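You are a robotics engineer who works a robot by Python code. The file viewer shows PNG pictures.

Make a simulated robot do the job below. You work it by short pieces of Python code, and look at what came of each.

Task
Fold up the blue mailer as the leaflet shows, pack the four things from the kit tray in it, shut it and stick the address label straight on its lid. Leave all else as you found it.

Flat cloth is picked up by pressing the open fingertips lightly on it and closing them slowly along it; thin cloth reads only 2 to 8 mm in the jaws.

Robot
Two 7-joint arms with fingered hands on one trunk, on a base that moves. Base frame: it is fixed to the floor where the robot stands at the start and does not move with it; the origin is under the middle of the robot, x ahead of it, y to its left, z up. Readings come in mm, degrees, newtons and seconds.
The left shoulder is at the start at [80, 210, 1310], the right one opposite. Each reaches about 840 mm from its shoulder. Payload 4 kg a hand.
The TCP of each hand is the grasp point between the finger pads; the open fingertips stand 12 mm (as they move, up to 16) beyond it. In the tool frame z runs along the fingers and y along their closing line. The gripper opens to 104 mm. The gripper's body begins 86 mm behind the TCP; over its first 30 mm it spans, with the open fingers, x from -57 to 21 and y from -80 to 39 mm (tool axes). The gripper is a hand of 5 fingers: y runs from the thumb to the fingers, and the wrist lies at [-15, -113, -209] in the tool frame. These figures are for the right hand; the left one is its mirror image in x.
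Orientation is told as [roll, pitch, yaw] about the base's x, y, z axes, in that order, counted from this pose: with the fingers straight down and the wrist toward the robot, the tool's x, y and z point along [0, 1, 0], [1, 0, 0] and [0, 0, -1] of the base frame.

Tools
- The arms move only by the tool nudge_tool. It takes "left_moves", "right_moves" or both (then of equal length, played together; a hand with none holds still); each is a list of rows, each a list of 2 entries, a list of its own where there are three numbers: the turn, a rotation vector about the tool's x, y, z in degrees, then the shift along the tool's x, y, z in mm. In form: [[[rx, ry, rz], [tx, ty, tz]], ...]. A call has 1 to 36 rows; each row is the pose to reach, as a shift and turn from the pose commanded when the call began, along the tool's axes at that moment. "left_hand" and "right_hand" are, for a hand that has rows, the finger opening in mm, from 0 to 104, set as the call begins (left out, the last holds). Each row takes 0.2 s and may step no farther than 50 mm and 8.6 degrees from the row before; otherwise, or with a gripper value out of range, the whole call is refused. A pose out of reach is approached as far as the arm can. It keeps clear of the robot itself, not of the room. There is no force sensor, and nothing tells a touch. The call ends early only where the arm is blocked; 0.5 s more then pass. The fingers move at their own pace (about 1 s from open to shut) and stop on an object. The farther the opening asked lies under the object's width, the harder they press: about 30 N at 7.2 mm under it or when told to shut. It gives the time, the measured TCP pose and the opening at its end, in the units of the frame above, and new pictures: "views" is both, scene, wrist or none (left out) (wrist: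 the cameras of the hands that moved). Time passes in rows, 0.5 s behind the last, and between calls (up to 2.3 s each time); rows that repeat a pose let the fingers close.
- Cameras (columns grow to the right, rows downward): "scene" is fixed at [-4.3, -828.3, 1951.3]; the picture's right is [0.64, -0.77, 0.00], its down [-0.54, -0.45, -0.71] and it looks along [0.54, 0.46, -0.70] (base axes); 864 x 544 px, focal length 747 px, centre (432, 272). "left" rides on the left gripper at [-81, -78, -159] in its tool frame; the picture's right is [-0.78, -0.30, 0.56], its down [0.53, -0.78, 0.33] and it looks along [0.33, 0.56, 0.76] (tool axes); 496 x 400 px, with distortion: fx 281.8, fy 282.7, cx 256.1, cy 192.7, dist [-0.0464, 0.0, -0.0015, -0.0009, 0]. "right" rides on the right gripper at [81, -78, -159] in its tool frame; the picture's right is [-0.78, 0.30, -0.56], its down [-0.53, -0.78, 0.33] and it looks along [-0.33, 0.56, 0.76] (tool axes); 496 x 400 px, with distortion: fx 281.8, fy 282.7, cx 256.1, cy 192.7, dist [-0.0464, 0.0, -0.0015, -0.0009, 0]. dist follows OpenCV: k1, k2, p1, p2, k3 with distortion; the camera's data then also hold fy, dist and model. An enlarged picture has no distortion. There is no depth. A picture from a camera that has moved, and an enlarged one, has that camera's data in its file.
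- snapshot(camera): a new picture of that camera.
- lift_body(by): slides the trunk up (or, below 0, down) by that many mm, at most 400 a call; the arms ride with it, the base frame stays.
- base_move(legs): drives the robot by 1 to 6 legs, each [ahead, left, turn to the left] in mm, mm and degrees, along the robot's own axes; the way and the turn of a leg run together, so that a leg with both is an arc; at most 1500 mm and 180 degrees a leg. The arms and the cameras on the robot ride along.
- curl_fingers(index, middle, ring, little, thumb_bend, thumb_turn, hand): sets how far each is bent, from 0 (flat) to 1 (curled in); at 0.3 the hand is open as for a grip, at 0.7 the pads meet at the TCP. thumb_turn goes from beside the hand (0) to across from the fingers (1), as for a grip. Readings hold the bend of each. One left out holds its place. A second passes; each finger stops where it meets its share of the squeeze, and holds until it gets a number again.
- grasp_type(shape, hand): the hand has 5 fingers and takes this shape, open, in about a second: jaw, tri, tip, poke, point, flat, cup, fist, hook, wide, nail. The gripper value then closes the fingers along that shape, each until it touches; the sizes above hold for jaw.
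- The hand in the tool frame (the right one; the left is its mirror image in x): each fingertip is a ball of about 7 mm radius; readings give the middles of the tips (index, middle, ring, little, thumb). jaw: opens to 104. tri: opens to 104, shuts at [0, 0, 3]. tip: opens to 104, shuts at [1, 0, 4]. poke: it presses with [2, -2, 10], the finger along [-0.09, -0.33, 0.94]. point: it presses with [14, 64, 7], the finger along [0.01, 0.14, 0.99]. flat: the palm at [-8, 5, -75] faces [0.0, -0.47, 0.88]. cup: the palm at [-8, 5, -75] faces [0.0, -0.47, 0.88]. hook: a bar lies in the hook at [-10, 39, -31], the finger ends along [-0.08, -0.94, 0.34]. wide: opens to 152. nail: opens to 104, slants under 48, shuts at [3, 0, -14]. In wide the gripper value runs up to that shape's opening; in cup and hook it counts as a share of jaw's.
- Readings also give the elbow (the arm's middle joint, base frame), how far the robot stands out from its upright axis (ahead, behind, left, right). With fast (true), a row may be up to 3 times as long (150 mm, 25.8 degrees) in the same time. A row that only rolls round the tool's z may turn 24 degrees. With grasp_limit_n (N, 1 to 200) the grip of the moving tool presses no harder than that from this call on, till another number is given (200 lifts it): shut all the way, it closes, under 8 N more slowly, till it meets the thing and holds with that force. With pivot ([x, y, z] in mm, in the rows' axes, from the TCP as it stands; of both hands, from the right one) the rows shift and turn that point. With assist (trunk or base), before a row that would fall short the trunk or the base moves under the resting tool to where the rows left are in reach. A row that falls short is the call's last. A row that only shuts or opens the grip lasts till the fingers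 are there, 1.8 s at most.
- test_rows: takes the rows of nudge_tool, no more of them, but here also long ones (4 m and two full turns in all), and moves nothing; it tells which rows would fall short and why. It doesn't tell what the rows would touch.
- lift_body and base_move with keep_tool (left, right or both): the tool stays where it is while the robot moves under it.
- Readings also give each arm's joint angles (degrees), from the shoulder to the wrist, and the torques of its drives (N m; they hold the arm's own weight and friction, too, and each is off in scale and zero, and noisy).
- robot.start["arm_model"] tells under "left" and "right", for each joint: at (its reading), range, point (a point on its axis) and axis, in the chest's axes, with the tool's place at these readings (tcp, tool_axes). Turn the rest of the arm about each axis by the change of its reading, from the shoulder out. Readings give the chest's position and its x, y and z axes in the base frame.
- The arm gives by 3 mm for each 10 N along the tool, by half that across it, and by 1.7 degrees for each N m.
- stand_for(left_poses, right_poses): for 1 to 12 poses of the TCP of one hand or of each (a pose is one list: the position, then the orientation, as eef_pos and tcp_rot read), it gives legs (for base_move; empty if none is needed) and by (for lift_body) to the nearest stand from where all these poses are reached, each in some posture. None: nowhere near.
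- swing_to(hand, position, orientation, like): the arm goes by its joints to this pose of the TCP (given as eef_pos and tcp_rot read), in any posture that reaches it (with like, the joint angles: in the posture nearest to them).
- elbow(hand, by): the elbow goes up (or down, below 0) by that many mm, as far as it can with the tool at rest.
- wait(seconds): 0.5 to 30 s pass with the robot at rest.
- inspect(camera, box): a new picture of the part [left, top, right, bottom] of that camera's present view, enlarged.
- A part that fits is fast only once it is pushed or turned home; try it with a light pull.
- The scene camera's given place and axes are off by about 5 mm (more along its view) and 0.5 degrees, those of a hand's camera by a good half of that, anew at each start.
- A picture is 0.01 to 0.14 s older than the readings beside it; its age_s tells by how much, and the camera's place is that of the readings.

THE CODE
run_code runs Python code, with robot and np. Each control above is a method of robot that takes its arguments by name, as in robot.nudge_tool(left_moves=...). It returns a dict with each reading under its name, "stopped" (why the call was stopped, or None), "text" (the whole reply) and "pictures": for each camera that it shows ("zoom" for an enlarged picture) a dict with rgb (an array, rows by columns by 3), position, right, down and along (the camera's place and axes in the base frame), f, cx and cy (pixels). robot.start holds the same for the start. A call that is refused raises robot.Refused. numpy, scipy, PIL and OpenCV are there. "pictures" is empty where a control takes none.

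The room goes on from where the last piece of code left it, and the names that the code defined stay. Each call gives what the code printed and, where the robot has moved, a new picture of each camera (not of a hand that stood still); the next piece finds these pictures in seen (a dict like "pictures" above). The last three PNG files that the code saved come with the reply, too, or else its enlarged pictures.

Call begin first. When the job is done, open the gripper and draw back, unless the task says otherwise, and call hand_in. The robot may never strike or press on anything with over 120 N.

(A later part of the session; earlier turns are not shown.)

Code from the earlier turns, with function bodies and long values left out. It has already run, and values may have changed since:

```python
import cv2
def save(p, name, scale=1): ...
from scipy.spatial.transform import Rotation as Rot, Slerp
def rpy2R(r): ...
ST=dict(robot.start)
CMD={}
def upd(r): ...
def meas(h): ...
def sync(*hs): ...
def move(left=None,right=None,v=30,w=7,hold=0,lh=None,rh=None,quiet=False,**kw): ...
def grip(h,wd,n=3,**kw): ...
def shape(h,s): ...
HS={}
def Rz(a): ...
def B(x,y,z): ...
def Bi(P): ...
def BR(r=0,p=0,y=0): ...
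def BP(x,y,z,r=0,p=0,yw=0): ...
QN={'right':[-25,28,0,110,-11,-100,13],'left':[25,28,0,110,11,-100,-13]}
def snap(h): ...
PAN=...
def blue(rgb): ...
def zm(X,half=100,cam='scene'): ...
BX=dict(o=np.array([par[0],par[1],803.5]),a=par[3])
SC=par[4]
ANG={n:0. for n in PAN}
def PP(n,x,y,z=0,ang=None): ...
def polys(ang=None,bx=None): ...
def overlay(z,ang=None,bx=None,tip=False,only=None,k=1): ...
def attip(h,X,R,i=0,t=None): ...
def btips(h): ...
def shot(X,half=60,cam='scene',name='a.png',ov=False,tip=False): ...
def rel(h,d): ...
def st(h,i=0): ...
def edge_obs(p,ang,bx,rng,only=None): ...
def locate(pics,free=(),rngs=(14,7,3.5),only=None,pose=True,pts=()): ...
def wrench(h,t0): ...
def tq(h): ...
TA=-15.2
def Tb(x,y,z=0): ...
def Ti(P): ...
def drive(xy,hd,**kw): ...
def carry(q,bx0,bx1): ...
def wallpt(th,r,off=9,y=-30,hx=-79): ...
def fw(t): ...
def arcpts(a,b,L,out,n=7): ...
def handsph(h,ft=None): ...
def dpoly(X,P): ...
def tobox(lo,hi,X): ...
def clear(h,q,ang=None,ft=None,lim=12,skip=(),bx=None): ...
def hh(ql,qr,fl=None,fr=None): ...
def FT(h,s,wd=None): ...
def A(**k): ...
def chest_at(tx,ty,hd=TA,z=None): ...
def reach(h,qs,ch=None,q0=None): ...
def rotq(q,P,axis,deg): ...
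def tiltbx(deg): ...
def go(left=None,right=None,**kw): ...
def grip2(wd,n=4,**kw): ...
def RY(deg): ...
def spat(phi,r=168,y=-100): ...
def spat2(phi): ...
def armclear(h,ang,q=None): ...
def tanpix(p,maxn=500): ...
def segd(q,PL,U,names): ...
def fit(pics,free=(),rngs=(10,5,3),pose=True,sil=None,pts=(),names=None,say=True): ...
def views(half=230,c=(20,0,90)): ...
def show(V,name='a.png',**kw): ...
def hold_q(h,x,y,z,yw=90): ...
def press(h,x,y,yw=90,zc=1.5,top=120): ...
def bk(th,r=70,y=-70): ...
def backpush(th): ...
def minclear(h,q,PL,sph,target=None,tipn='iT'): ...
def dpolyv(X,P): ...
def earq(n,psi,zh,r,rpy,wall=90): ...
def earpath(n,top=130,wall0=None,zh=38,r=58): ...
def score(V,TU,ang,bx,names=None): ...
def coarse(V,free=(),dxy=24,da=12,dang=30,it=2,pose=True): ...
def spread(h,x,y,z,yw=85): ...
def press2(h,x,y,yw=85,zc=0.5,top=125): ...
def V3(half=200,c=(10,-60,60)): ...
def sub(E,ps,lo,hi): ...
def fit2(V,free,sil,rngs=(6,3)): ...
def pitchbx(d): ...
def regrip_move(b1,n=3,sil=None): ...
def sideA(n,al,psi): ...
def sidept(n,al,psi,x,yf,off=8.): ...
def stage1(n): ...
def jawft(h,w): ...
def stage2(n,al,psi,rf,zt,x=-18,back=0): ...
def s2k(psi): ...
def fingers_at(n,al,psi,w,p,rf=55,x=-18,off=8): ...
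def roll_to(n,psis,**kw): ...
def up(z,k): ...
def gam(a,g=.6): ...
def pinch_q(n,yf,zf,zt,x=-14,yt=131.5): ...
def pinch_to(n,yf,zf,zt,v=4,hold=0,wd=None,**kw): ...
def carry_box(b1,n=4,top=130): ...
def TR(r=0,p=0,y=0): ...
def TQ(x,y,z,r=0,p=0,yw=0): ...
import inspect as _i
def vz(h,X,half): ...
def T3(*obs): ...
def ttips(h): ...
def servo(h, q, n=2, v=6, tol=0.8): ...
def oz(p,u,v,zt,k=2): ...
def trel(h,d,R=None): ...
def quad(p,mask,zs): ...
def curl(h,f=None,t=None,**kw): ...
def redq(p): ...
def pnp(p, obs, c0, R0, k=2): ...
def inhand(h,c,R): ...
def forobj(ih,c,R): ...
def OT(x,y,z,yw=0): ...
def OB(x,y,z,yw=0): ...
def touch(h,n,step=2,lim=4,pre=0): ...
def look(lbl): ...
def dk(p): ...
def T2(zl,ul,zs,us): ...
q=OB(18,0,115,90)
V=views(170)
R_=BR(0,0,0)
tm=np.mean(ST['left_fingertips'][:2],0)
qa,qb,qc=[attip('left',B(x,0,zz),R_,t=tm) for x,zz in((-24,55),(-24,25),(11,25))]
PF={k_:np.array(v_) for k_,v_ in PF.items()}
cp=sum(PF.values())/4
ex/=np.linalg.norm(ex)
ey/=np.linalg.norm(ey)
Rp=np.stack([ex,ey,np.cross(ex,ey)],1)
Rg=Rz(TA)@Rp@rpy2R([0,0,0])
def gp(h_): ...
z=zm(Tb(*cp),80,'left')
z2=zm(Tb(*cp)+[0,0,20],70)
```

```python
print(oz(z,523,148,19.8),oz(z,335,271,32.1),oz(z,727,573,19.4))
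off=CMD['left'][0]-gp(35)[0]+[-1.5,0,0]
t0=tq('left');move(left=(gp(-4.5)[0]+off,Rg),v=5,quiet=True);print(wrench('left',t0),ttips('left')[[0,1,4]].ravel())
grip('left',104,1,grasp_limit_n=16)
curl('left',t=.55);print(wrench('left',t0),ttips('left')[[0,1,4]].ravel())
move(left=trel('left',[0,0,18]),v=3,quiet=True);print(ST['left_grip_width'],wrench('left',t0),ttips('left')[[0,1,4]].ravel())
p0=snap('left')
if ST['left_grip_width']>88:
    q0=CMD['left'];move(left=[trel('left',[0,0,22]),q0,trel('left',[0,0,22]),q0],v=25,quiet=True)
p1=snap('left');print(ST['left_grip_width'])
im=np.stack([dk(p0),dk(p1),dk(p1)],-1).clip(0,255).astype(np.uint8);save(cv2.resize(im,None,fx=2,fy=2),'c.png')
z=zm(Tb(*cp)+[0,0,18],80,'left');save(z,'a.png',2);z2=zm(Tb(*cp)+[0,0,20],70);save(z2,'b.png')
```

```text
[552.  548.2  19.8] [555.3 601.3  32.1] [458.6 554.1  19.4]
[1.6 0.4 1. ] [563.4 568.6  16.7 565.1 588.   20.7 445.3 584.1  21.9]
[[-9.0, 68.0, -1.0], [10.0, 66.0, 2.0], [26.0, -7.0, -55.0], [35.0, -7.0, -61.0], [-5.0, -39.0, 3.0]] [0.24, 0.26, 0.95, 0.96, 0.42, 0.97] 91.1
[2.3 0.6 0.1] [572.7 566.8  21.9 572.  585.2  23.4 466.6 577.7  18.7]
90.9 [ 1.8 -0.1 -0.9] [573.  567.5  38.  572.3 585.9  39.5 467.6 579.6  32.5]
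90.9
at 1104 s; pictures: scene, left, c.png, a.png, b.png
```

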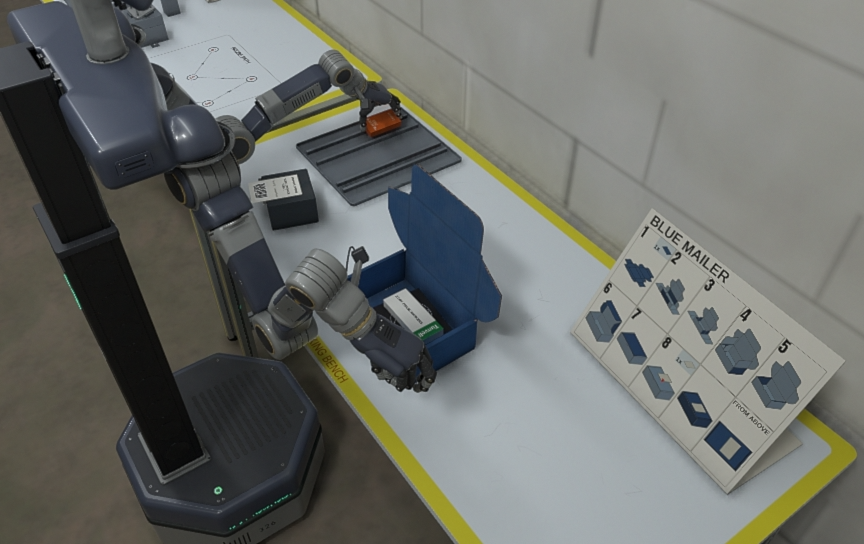

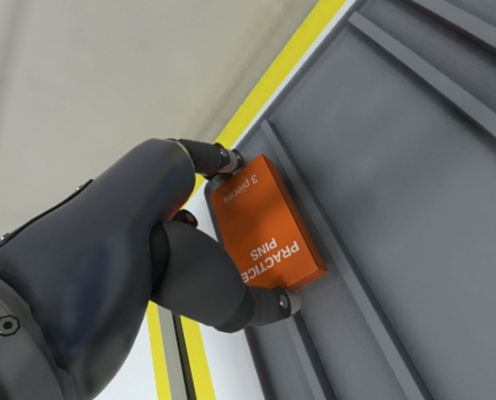

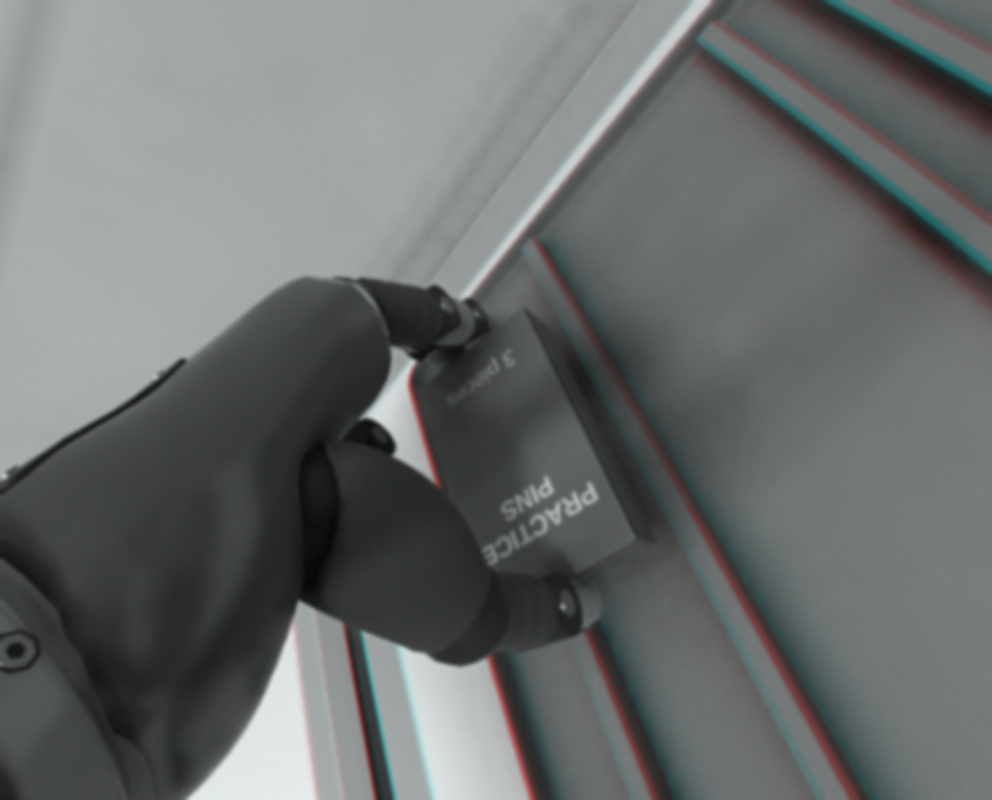

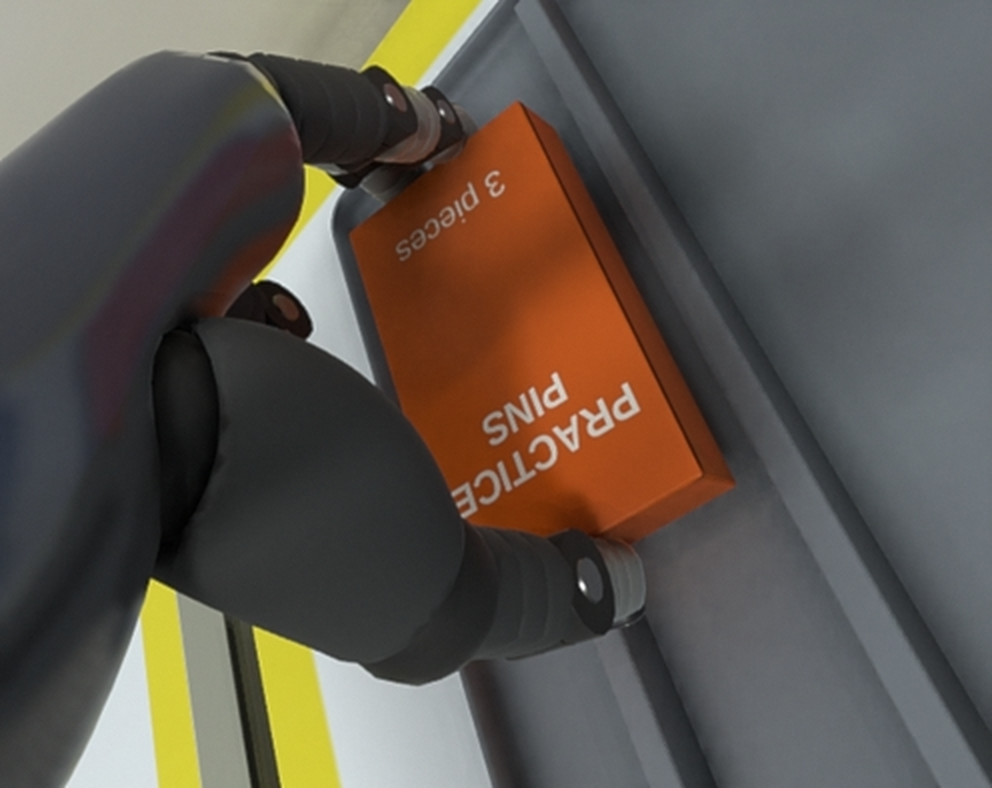

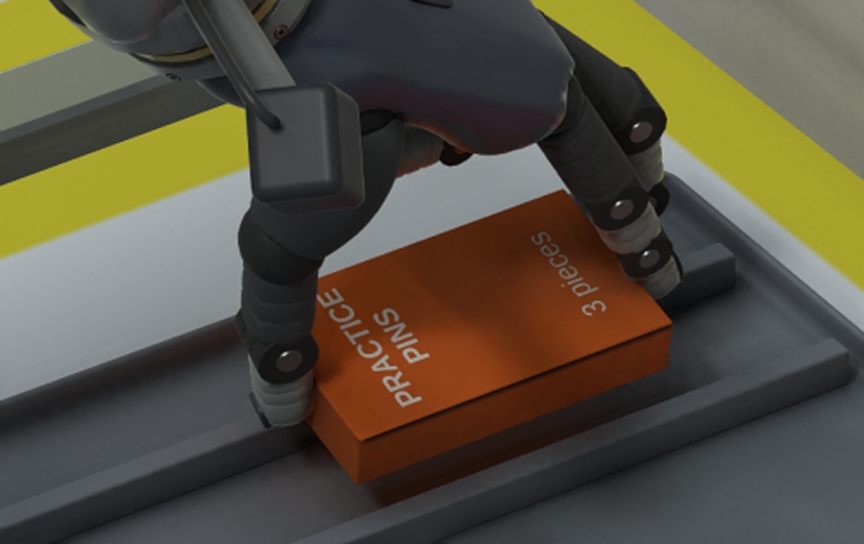

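```python
a1,a2,a3=T2(z,(518,101),z2,(672,321)),T2(z,(703,473),z2,(361,440)),T2(z,(350,232),z2,(562,189));print(a1,a2,a3,T2(z,(735,486),z2,(358,483)))
ex=a1[0]-a2[0];ey=a3[0]-a1[0];ex/=np.linalg.norm(ex);ey-=ex*(ex@ey);ey/=np.linalg.norm(ey);Rp=np.stack([ex,ey,np.cross(ex,ey)],1);cp2=(a2[0]+a3[0])/2
print(cp2,Rot.from_matrix(Rp).as_euler('xyz',degrees=True),ttips('left')[[0,1,4]])
IH=inhand('left',Tb(*cp2),Rz(TA)@Rp);print(IH[0],Rot.from_matrix(IH[1]).as_euler('xyz',degrees=True))
for x in(-42,-38,-8):
    for y in(0,-12):
        for zz in(34,70): print(x,y,zz,clear('left',OB(x,y,zz,-90),lim=12,skip=('floor','table')))
```

```text
(array([570.1, 547.9,  34.7]), [0.3, 0.3]) (array([474.9, 548.9,  34.8]), [1.1, 1.1]) (array([571.9, 601.8,  46.4]), [0.3, 0.3]) (array([474.9, 552.5,  19.7]), [1.4, 1.4])
[523.4 575.3  40.6] [12.2  0.1 -0.6] [[573.5 566.2  37.1]
 [572.8 584.6  38.6]
 [468.1 578.3  31.6]]
[-1.9 17.5 -3.1] [178.8  -0.5  87.2]
-42 0 34 {}
-42 0 70 {}
-42 -12 34 {}
-42 -12 70 {}
-38 0 34 {}
-38 0 70 {}
-38 -12 34 {}
-38 -12 70 {}
-8 0 34 {}
-8 0 70 {}
-8 -12 34 {}
-8 -12 70 {}
at 1104 s; pictures: none, as the robot has not moved
```

```python
IH=(IH[0]-[0,3,0],IH[1])
path=[OT(500,570,90,0),OT(420,480,130,-30),OT(370,350,150,-80)];print(reach('left',path))
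go(left=path,v=22,w=5,quiet=True);print(ST['left_grip_width'])
drive(Tb(-230,330)[:2],TA)
path=[OT(240,300,150,-90),OT(170,280,150,-90)];print(reach('left',path))
go(left=path,v=22,quiet=True);print(ST['left_grip_width'],Ti(ST['left_elbow']))
drive(Tb(-230,10)[:2],TA);print(ST['left_grip_width'],Bi(meas('left')[0]))
q=OB(-41,0,110,-90);go(left=q,v=15,quiet=True);print(servo('left',q),Ti(ST['left_elbow']))
V=views(170);show(V)
```

```text
[(0.0, 37, 72), (0.0, 28, 88), (0.0, 37, 73)]
90.4
robot [430.9, 314.9, -15.7] [-222.9  327.9]
[(0.0, 35, 83), (0.0, 43, 98)]
90.4 [  7.7 491.7 131.7]
robot [337.8, 9.2, -15.1] [-232.6    8.5]
90.4 [-21.5  13.6 148.1]
[-0.   0.  -0.5] [-34.4 184.3 109.6]
at 1116 s; pictures: scene, right, left, a.png
```

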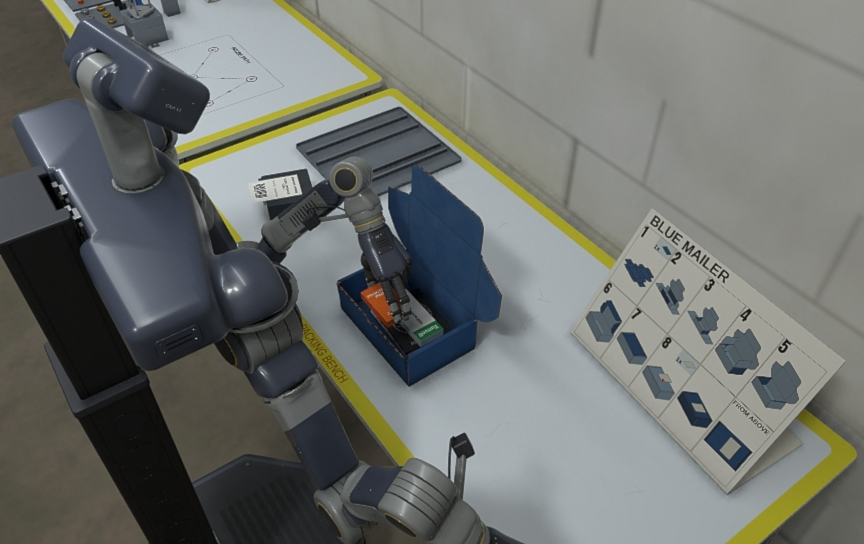

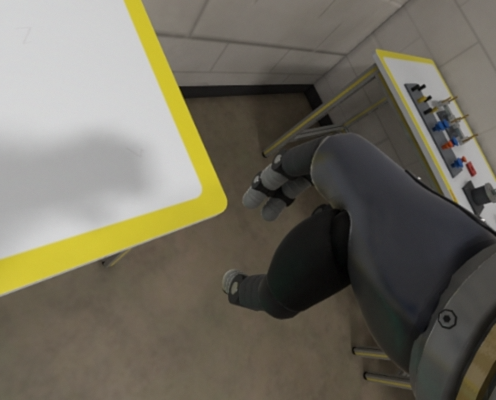

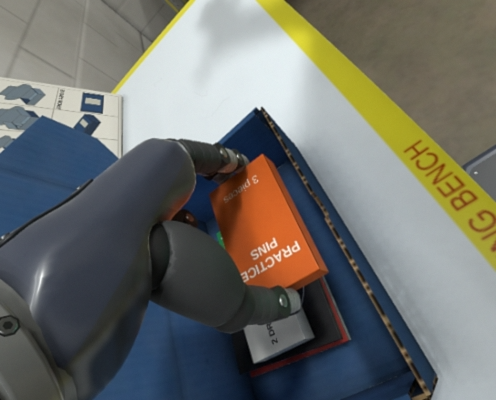

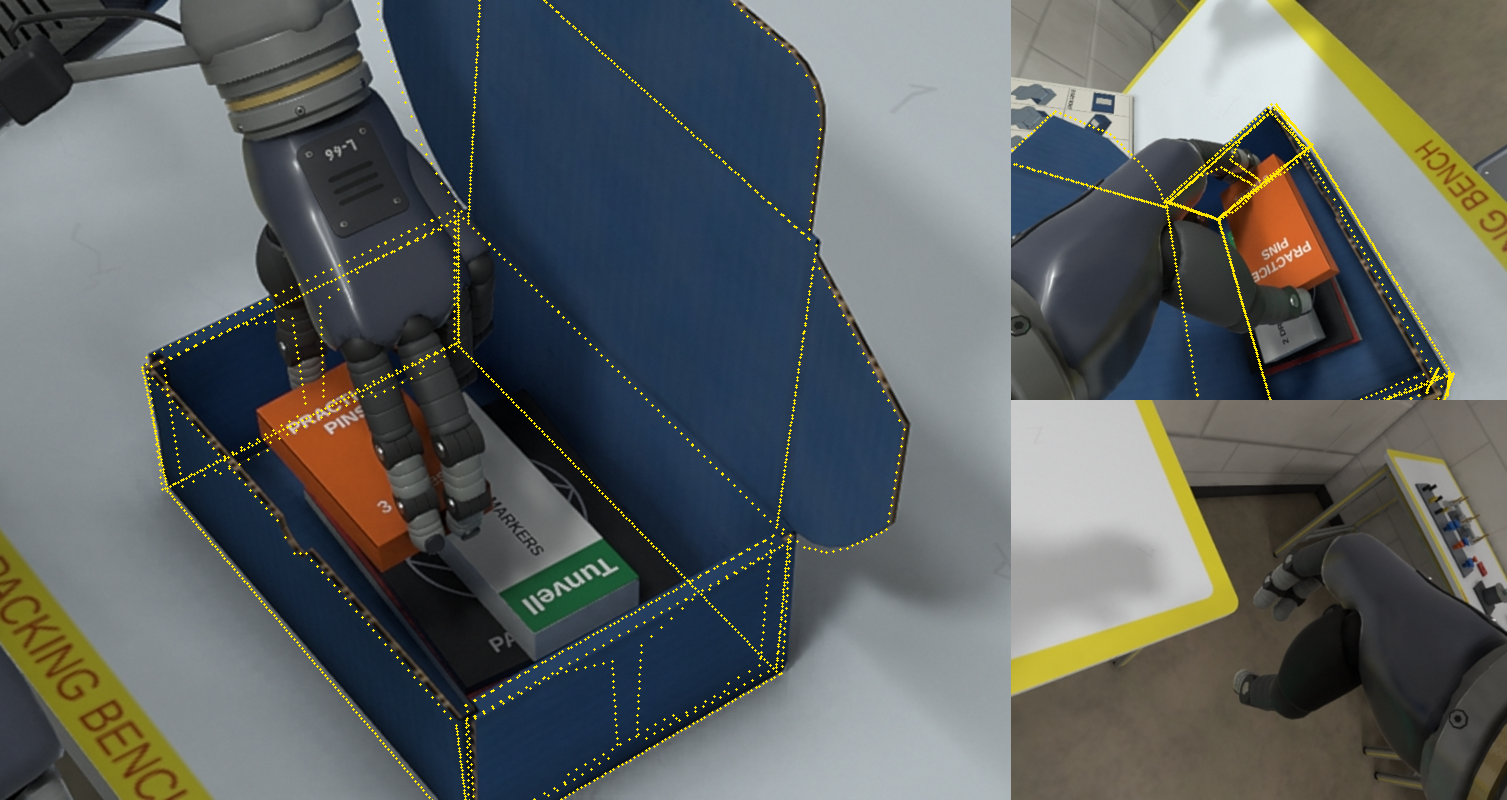

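```python
off=CMD['left'][0]-q[0]
def OBo(*a): q=OB(*a);return (q[0]+off,q[1])
go(left=OBo(-41,0,50,-90),v=10,quiet=True);t0=tq('left')
go(left=OBo(-41,0,35,-90),v=4,quiet=True);print(wrench('left',t0),btips('left')[[0,1,4]].ravel(),ST['left_grip_width'])
go(left=OBo(-16,0,35,-90),v=4,quiet=True);print(wrench('left',t0),btips('left')[[0,1,4]].ravel(),ST['left_grip_width'])
go(left=OBo(-9,0,35,-90),v=2,quiet=True);print(wrench('left',t0),btips('left')[[0,1,4]].ravel(),ST['left_grip_width'])
touch('left',3,lim=2.5)
z=zm(B(0,0,20),110,'left');save(z,'a.png',2);z2=zm(B(0,0,50),120);save(z2,'b.png')
```

```text
[ 0.8 -0.8  0.2] [-49.2 -55.   33.2 -30.9 -54.1  30.9 -39.8  50.7  27.5] 90.7
[-0.2  0.3 -0.3] [-25.5 -53.9  36.1  -7.2 -52.9  33.7 -16.3  51.9  30.3] 90.7
[ 0.   0.9 -1. ] [-19.4 -55.4  35.4  -1.1 -54.4  33.  -10.2  50.4  29.6] 90.7
[-0.2 -0.3  0.3] [32.4 30.  86.6 26.4]
[-0.4  0.3  1.1] [30.3 27.9 84.5 24.3]
[-0.3  0.1  2.8] [29.4 27.  83.5 23.4]
at 1123 s; pictures: scene, left, a.png, b.png
```

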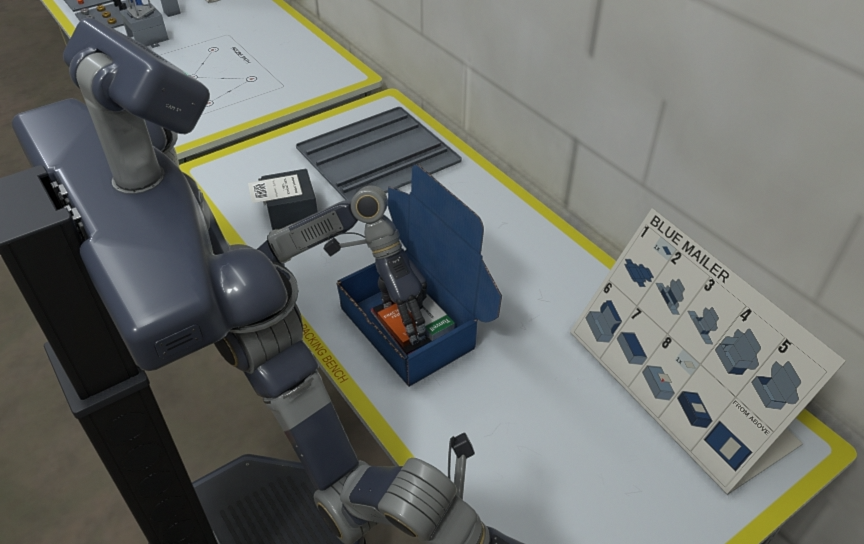

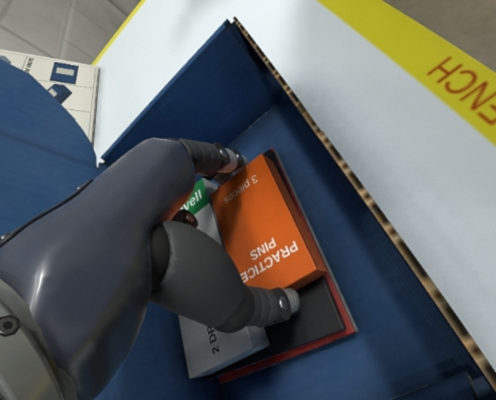

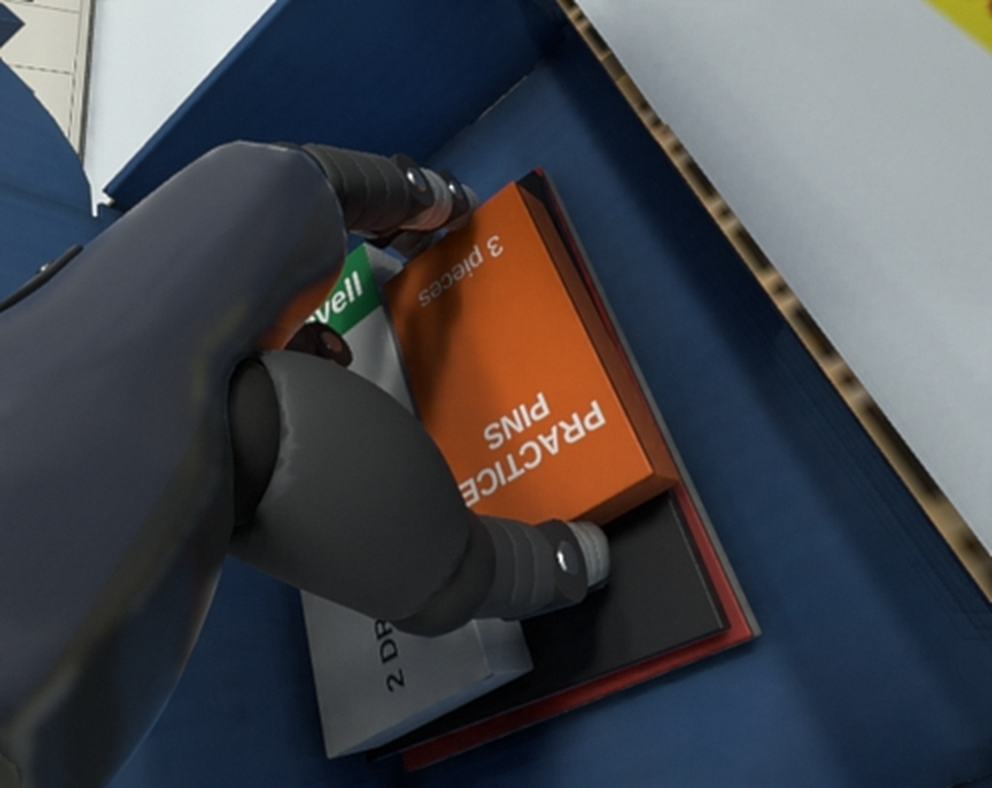

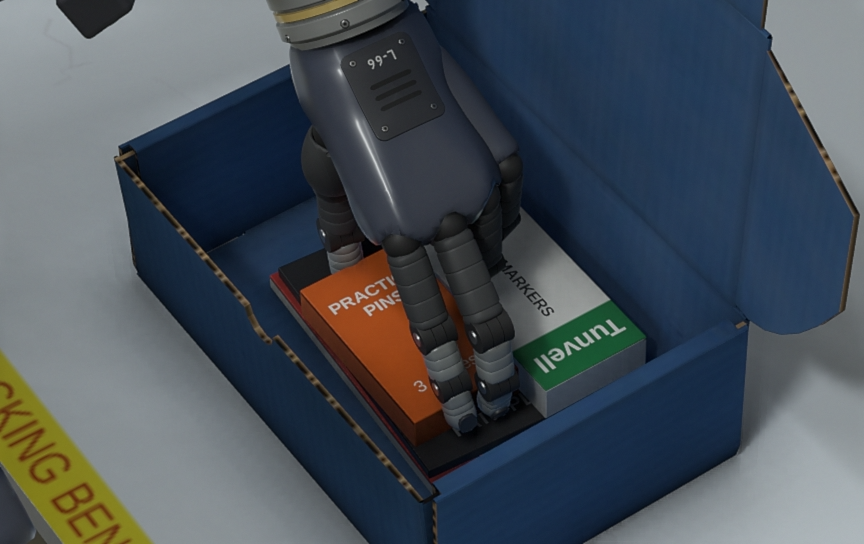

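```python
move(left=rel('left',[0,0,1.5]),v=2,quiet=True)
curl('left',t=.3)
move(left=rel('left',[0,-3,4]),v=2,quiet=True)
move(left=rel('left',[0,0,25]),v=5,quiet=True)
go(left=[rel('left',[0,0,90]),BP(-40,60,170,0,0,-50)],v=25,quiet=True)
V=views(190);show(V);z=zm(B(0,0,20),110,'left');save(z,'b.png',2)
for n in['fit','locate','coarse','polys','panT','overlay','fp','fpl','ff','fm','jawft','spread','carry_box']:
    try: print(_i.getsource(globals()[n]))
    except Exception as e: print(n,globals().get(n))
print(PAN);print(SC,QN,list(HS.keys()))
```

```text
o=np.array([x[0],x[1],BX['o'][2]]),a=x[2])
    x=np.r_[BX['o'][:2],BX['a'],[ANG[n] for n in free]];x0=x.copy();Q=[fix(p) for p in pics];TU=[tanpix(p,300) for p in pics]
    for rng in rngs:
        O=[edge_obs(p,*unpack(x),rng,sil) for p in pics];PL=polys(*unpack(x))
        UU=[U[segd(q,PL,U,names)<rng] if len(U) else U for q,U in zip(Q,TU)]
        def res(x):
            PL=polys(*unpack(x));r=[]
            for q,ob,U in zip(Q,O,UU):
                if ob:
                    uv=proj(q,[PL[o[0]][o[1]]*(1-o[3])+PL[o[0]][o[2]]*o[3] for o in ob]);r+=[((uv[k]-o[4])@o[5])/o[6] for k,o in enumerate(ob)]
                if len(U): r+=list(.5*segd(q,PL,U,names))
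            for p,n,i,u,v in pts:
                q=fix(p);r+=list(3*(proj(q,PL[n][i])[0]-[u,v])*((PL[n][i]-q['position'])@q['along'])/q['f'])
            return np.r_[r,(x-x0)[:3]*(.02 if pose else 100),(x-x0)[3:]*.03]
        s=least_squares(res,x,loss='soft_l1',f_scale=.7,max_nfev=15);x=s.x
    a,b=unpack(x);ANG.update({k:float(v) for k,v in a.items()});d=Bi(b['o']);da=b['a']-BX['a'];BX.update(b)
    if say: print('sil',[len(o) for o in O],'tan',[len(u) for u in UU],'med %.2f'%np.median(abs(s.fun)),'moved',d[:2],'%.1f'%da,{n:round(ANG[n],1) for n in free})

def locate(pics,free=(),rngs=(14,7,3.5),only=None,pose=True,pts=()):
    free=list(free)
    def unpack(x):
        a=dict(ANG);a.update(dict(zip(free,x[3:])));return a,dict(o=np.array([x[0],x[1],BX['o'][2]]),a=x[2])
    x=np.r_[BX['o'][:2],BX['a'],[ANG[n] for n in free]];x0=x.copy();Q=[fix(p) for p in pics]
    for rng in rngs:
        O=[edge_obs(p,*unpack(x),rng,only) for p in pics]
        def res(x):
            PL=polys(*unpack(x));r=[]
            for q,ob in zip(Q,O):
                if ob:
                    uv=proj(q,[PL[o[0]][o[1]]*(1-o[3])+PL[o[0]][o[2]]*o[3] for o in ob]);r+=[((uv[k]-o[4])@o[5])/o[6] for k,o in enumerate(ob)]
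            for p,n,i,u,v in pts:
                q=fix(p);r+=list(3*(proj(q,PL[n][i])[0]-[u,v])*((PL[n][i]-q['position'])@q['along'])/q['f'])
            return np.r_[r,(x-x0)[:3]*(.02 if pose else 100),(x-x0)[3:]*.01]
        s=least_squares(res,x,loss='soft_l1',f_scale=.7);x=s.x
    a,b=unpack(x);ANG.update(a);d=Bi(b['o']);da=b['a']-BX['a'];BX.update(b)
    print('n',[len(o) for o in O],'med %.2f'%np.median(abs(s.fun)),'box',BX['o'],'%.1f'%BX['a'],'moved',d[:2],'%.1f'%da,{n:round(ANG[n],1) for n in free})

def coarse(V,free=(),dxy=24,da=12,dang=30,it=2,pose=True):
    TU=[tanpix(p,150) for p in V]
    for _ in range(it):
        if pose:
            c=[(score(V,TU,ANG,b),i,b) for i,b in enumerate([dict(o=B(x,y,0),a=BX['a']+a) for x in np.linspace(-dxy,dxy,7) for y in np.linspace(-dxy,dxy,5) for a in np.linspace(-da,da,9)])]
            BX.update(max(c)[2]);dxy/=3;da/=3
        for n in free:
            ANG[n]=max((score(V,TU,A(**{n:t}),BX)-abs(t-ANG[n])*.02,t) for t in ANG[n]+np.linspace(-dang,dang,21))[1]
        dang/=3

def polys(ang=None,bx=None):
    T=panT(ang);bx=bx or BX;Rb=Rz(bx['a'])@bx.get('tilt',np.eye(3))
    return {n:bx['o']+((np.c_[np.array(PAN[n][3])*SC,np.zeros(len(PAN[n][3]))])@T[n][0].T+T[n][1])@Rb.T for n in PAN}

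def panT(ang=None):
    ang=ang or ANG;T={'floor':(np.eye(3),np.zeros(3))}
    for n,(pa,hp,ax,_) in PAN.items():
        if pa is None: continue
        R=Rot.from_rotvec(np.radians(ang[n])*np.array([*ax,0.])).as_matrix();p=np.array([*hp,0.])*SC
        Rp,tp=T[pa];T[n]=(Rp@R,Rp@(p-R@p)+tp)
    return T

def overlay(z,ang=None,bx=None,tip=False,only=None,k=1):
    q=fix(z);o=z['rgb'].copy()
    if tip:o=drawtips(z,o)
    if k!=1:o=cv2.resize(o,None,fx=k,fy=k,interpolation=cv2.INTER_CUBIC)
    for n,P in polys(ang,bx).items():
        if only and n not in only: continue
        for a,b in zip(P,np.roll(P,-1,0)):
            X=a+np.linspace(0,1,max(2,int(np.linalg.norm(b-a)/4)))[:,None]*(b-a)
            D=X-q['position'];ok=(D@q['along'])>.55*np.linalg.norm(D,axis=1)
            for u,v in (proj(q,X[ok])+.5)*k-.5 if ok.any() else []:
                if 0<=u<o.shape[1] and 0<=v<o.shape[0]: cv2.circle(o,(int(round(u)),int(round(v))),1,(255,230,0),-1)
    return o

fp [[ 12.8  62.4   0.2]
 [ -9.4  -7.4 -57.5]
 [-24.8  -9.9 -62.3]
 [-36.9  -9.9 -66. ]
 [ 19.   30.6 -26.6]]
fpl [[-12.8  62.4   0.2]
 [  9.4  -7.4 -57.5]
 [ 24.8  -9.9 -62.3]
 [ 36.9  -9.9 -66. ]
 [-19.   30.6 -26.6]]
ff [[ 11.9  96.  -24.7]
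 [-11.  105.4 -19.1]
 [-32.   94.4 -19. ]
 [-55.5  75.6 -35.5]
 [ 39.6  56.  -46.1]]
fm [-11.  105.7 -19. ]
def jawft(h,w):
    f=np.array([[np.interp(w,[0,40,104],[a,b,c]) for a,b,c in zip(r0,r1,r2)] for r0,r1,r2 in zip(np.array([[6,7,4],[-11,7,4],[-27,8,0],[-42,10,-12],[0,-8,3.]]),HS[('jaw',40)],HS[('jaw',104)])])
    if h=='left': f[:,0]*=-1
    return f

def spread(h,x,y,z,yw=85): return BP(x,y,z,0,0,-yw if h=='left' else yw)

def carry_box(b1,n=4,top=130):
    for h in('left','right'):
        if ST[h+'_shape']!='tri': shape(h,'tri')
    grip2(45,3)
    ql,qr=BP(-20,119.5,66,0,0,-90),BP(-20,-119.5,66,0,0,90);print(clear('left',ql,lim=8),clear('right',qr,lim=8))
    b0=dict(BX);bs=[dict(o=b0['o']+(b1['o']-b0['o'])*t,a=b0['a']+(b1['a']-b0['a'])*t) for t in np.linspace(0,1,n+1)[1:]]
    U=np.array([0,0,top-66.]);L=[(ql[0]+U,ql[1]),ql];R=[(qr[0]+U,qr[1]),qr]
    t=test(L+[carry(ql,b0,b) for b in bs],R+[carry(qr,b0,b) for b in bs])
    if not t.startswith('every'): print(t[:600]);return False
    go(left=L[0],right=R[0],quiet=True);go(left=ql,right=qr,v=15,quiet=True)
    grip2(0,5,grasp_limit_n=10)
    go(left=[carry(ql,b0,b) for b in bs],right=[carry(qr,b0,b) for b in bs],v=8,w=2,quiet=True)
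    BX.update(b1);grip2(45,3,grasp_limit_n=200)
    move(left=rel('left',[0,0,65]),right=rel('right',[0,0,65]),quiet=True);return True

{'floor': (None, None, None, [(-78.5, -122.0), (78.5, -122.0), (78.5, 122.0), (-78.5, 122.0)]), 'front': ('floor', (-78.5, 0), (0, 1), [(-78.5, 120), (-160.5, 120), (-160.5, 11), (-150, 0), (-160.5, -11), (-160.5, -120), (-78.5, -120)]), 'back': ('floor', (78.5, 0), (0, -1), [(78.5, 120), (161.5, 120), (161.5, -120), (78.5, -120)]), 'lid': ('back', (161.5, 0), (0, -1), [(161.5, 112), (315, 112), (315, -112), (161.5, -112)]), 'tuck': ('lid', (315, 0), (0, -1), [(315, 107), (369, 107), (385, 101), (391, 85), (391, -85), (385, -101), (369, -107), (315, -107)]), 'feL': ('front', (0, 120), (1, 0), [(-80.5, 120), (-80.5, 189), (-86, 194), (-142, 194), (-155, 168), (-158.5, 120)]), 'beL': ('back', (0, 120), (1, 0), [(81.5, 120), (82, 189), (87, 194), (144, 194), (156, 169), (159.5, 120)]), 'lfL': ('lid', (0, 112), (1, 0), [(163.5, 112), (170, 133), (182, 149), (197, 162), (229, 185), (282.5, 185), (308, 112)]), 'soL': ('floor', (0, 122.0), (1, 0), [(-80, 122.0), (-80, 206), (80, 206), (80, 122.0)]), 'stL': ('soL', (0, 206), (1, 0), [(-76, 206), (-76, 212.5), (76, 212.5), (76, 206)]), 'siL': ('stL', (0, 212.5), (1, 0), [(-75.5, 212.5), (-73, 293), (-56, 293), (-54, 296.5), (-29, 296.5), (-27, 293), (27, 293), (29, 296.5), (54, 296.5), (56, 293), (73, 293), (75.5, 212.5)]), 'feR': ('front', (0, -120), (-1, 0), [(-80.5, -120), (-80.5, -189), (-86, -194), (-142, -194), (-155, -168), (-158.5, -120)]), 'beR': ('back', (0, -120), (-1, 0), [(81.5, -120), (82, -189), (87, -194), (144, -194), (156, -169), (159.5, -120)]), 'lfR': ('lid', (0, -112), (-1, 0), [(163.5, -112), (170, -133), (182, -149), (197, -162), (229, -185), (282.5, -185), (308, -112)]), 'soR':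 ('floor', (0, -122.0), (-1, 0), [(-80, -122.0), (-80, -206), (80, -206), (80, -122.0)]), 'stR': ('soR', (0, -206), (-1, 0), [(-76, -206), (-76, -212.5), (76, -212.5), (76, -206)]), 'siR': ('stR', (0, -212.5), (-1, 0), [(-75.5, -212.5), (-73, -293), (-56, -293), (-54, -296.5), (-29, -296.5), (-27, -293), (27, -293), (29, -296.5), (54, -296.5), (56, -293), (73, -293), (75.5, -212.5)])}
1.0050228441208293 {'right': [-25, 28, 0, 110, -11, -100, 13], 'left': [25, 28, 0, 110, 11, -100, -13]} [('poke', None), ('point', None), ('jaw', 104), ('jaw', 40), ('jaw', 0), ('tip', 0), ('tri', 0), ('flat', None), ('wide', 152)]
at 1130 s; pictures: scene, left, a.png, b.png
```

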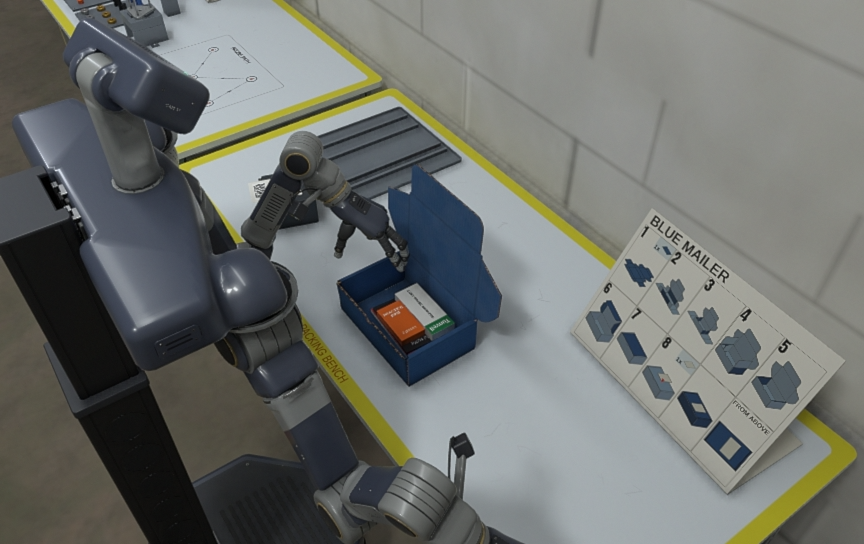

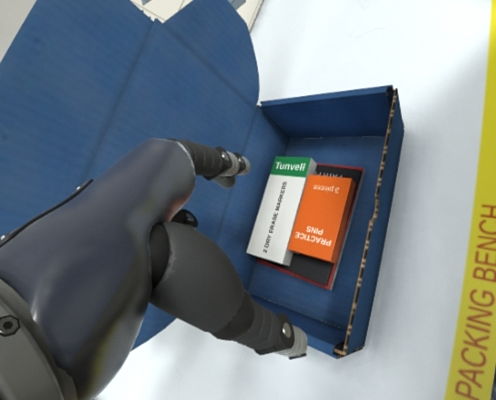

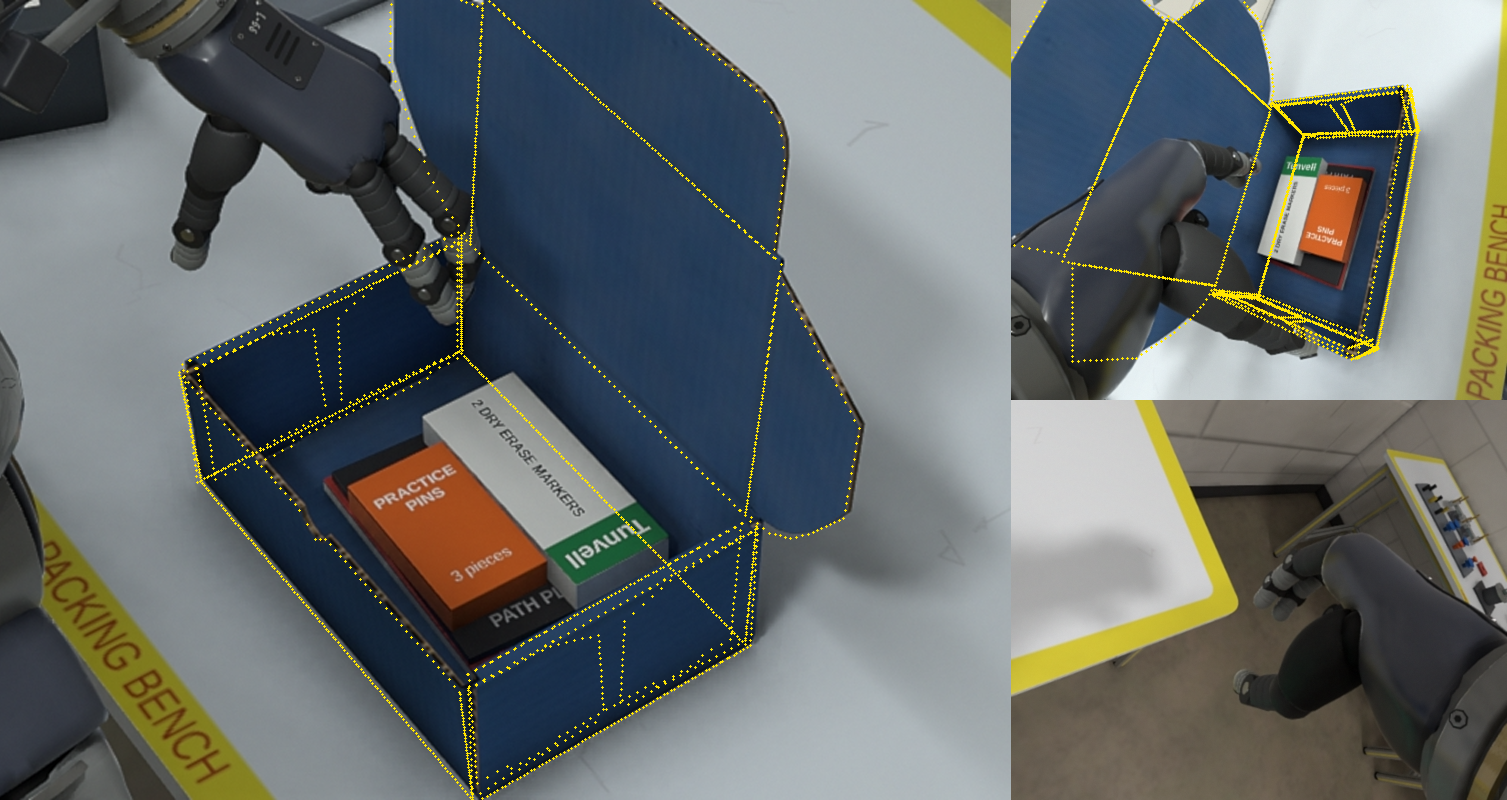

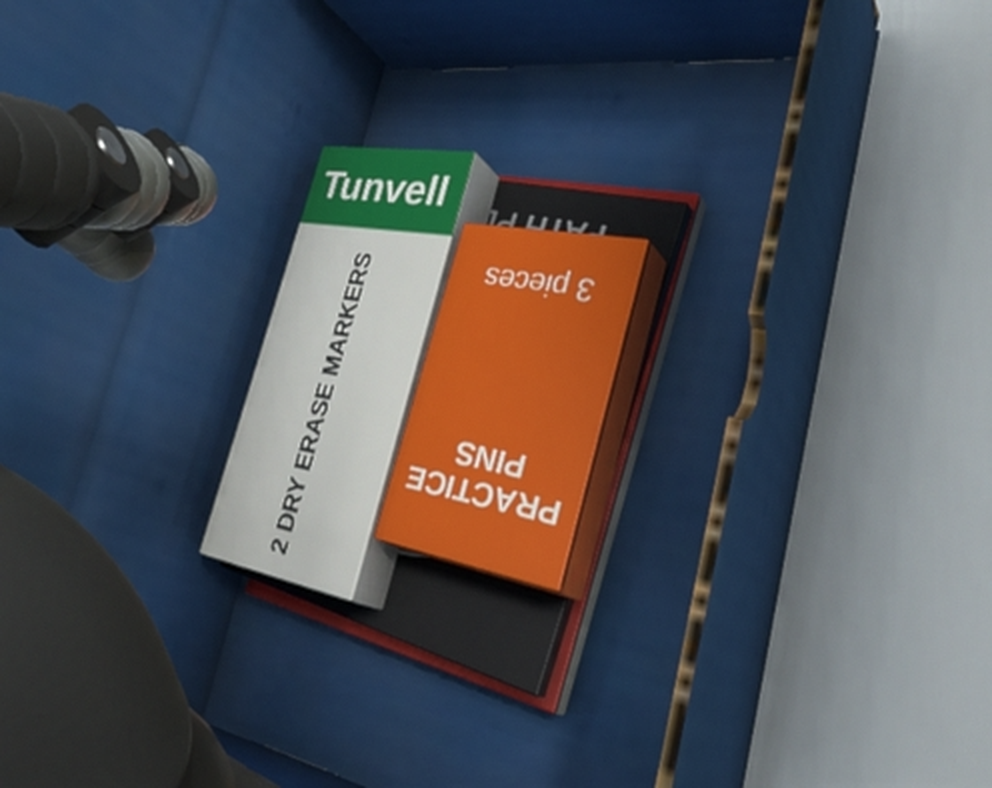

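```python
fit(V[:2],['lid','lfL','lfR','tuck','front','back'])
print(BX,ST['chest position'])
def tuckq(lid,phi,lag,s=58,y=0,h='right'):
    a=A(lid=lid,tuck=phi);P=B(*PP('tuck',315+s,y,0,a));psi=ANG['back']-90+lid+phi
    R=RY(-(psi-lag))@BR(0,0,0)
    return (P-R@np.array([0,0,3.5]),R),a
TP=[(ANG['lid'],ANG['tuck'],-5),(12,2,-8),(25,5,-10),(22,20,-8),(15,35,-3),(5,55,3),(-5,78,8),(-12,96,12)]
for h in('right','left'):
    ft=FT(h,'tri',0)
    for tx,ty,zc in((-330,-40,1290),(-400,-40,1290),(-400,-40,1200),(-400,100 if h=='right' else -180,1250)):
        print(h,tx,ty,zc,reach(h,[tuckq(*t)[0] for t in TP],chest_at(tx,ty,z=zc)))
for t in TP:
    q,a=tuckq(*t);print(t,Bi(q[0]),Bi(q[0]+q[1]@[-15,-113,-209]),clear('right',q,a,FT('right','tri',0),lim=15))
```

```text
sil [20, 31] tan [282, 114] med 0.18 moved [ 2.5 -0.1] 0.1 {'lid': 0.2, 'lfL': 3.0, 'lfR': 9.5, 'tuck': 0.1, 'front': 86.7, 'back': 86.7}
{'o': array([ 733.9, -149.2,  803.5]), 'a': np.float64(-14.679996442663496)} [338.1, 6.9, 1188.4]
right -330 -40 1290 [(0.0, 26, 72), (0.0, 37, 95), (0.0, 37, 109), (0.0, 39, 107), (0.0, 41, 105), (0.0, 47, 99), (0.0, 56, 90), (0.0, 53, 80)]
right -400 -40 1290 [(0.0, 35, 50), (0.0, 42, 79), (0.0, 50, 96), (0.0, 50, 96), (0.0, 53, 93), (0.0, 59, 87), (0.0, 69, 77), (0.0, 59, 66)]
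right -400 -40 1200 [(0.0, 28, 46), (0.0, 34, 78), (0.0, 46, 100), (0.0, 44, 102), (0.0, 46, 100), (0.0, 51, 95), (0.0, 58, 88), (0.0, 66, 80)]
right -400 100 1250 [(0.0, 27, 61), (0.0, 35, 91), (0.0, 36, 110), (0.0, 35, 111), (0.0, 38, 108), (0.0, 43, 103), (0.0, 52, 94), (0.0, 59, 84)]
left -330 -40 1290 [(0.0, 21, 72), (0.0, 31, 95), (0.0, 38, 108), (0.0, 39, 107), (0.0, 42, 104), (0.0, 47, 99), (0.0, 56, 90), (0.0, 56, 80)]
left -400 -40 1290 [(0.0, 33, 50), (0.0, 37, 79), (0.0, 50, 96), (0.0, 51, 95), (0.0, 54, 92), (0.0, 59, 87), (0.0, 69, 77), (0.0, 61, 66)]
left -400 -40 1200 [(0.0, 26, 46), (0.0, 28, 78), (0.0, 42, 99), (0.0, 44, 102), (0.0, 47, 99), (0.0, 51, 95), (0.0, 59, 87), (0.0, 67, 79)]
left -400 -180 1250 [(0.0, 26, 61), (0.0, 32, 91), (0.0, 36, 110), (0.0, 35, 111), (0.0, 38, 108), (0.0, 43, 103), (0.0, 52, 94), (0.0, 59, 84)]
(0.2486011353437651, 0.1092307817961223, -5) [ 94.7  -0.  299. ] [-25.8 -15.  503.8] {'tuck': ('mT', -8)}
(12, 2, -8) [ 48.3  -0.  296.4] [-125.8  -15.   458. ] {'tuck': ('mT', -8)}
(25, 5, -10) [ -1.7   0.  281.5] [-217.3  -15.   381.4] {'tuck': ('mT', -8)}
(22, 20, -8) [ -4.8  -0.  277.3] [-234.5  -15.   338.3] {'tuck': ('mT', -8)}
(15, 35, -3) [  7.2  -0.  276.6] [-225.3  -15.   325.5] {'tuck': ('mT', -8)}
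(5, 55, 3) [ 27.5  -0.  271.5] [-207.9  -15.   304.1] {'tuck': ('tT', -8)}
(-5, 78, 8) [ 48.1   0.  257.8] [-189.5  -15.   257.3] {'tuck': ('tT', -8)}
(-12, 96, 12) [ 63.5  -0.  242.8] [-172.2  -15.   213.3] {'tuck': ('tT', -8)}
at 1130 s; pictures: none, as the robot has not moved
```

```python
go(left=BP(-60,200,190,0,0,-50),v=35,quiet=True)
upd(robot.lift_body(by=100));sync()
drive(Tb(-330,-40)[:2],TA)
shape('right','tri');grip('right',45,2,grasp_limit_n=200);shape('left','point')
q0,a=tuckq(ANG['lid'],ANG['tuck'],-3)
print(Bi(meas('right')[0]),Bi(meas('left')[0]))
go(right=[BP(-80,-300,340,0,0,0),(q0[0]+Rz(BX['a'])@[-50,-60,75],q0[1]),(q0[0]+[0,0,50],q0[1])],left=BP(-60,290,230,0,0,-60),v=40)
V=views(200,(40,0,170));fit(V,['lid','lfL','lfR','tuck','front','back']);show(V)
```

```text
robot [232.8, -9.7, -15.3] [-328.9  -37.2]
[-329.6 -628.9  287.6] [-153.9  150.1  287.8]
left at [ 748.2  146.5 1033.7] err [-1.2 -0.   0.2] rot err 0.4 grip 0.1 q [  63.   47.  -48.   94.   72. -100.  -48.]
right at [ 824.1 -169.7 1152.3] err [-1.6  3.5 -0.3] rot err 0.3 grip 44.1 q [  7.  84. -65.  70.  44. -90.  53.]
sil [24, 31, 22] tan [196, 0, 132] med 0.19 moved [-1.2  1.4] 0.2 {'lid': -1.2, 'lfL': 0.8, 'lfR': 9.6, 'tuck': 1.2, 'front': 87.2, 'back': 87.2}
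at 1145 s; pictures: scene, right, left, a.png
```

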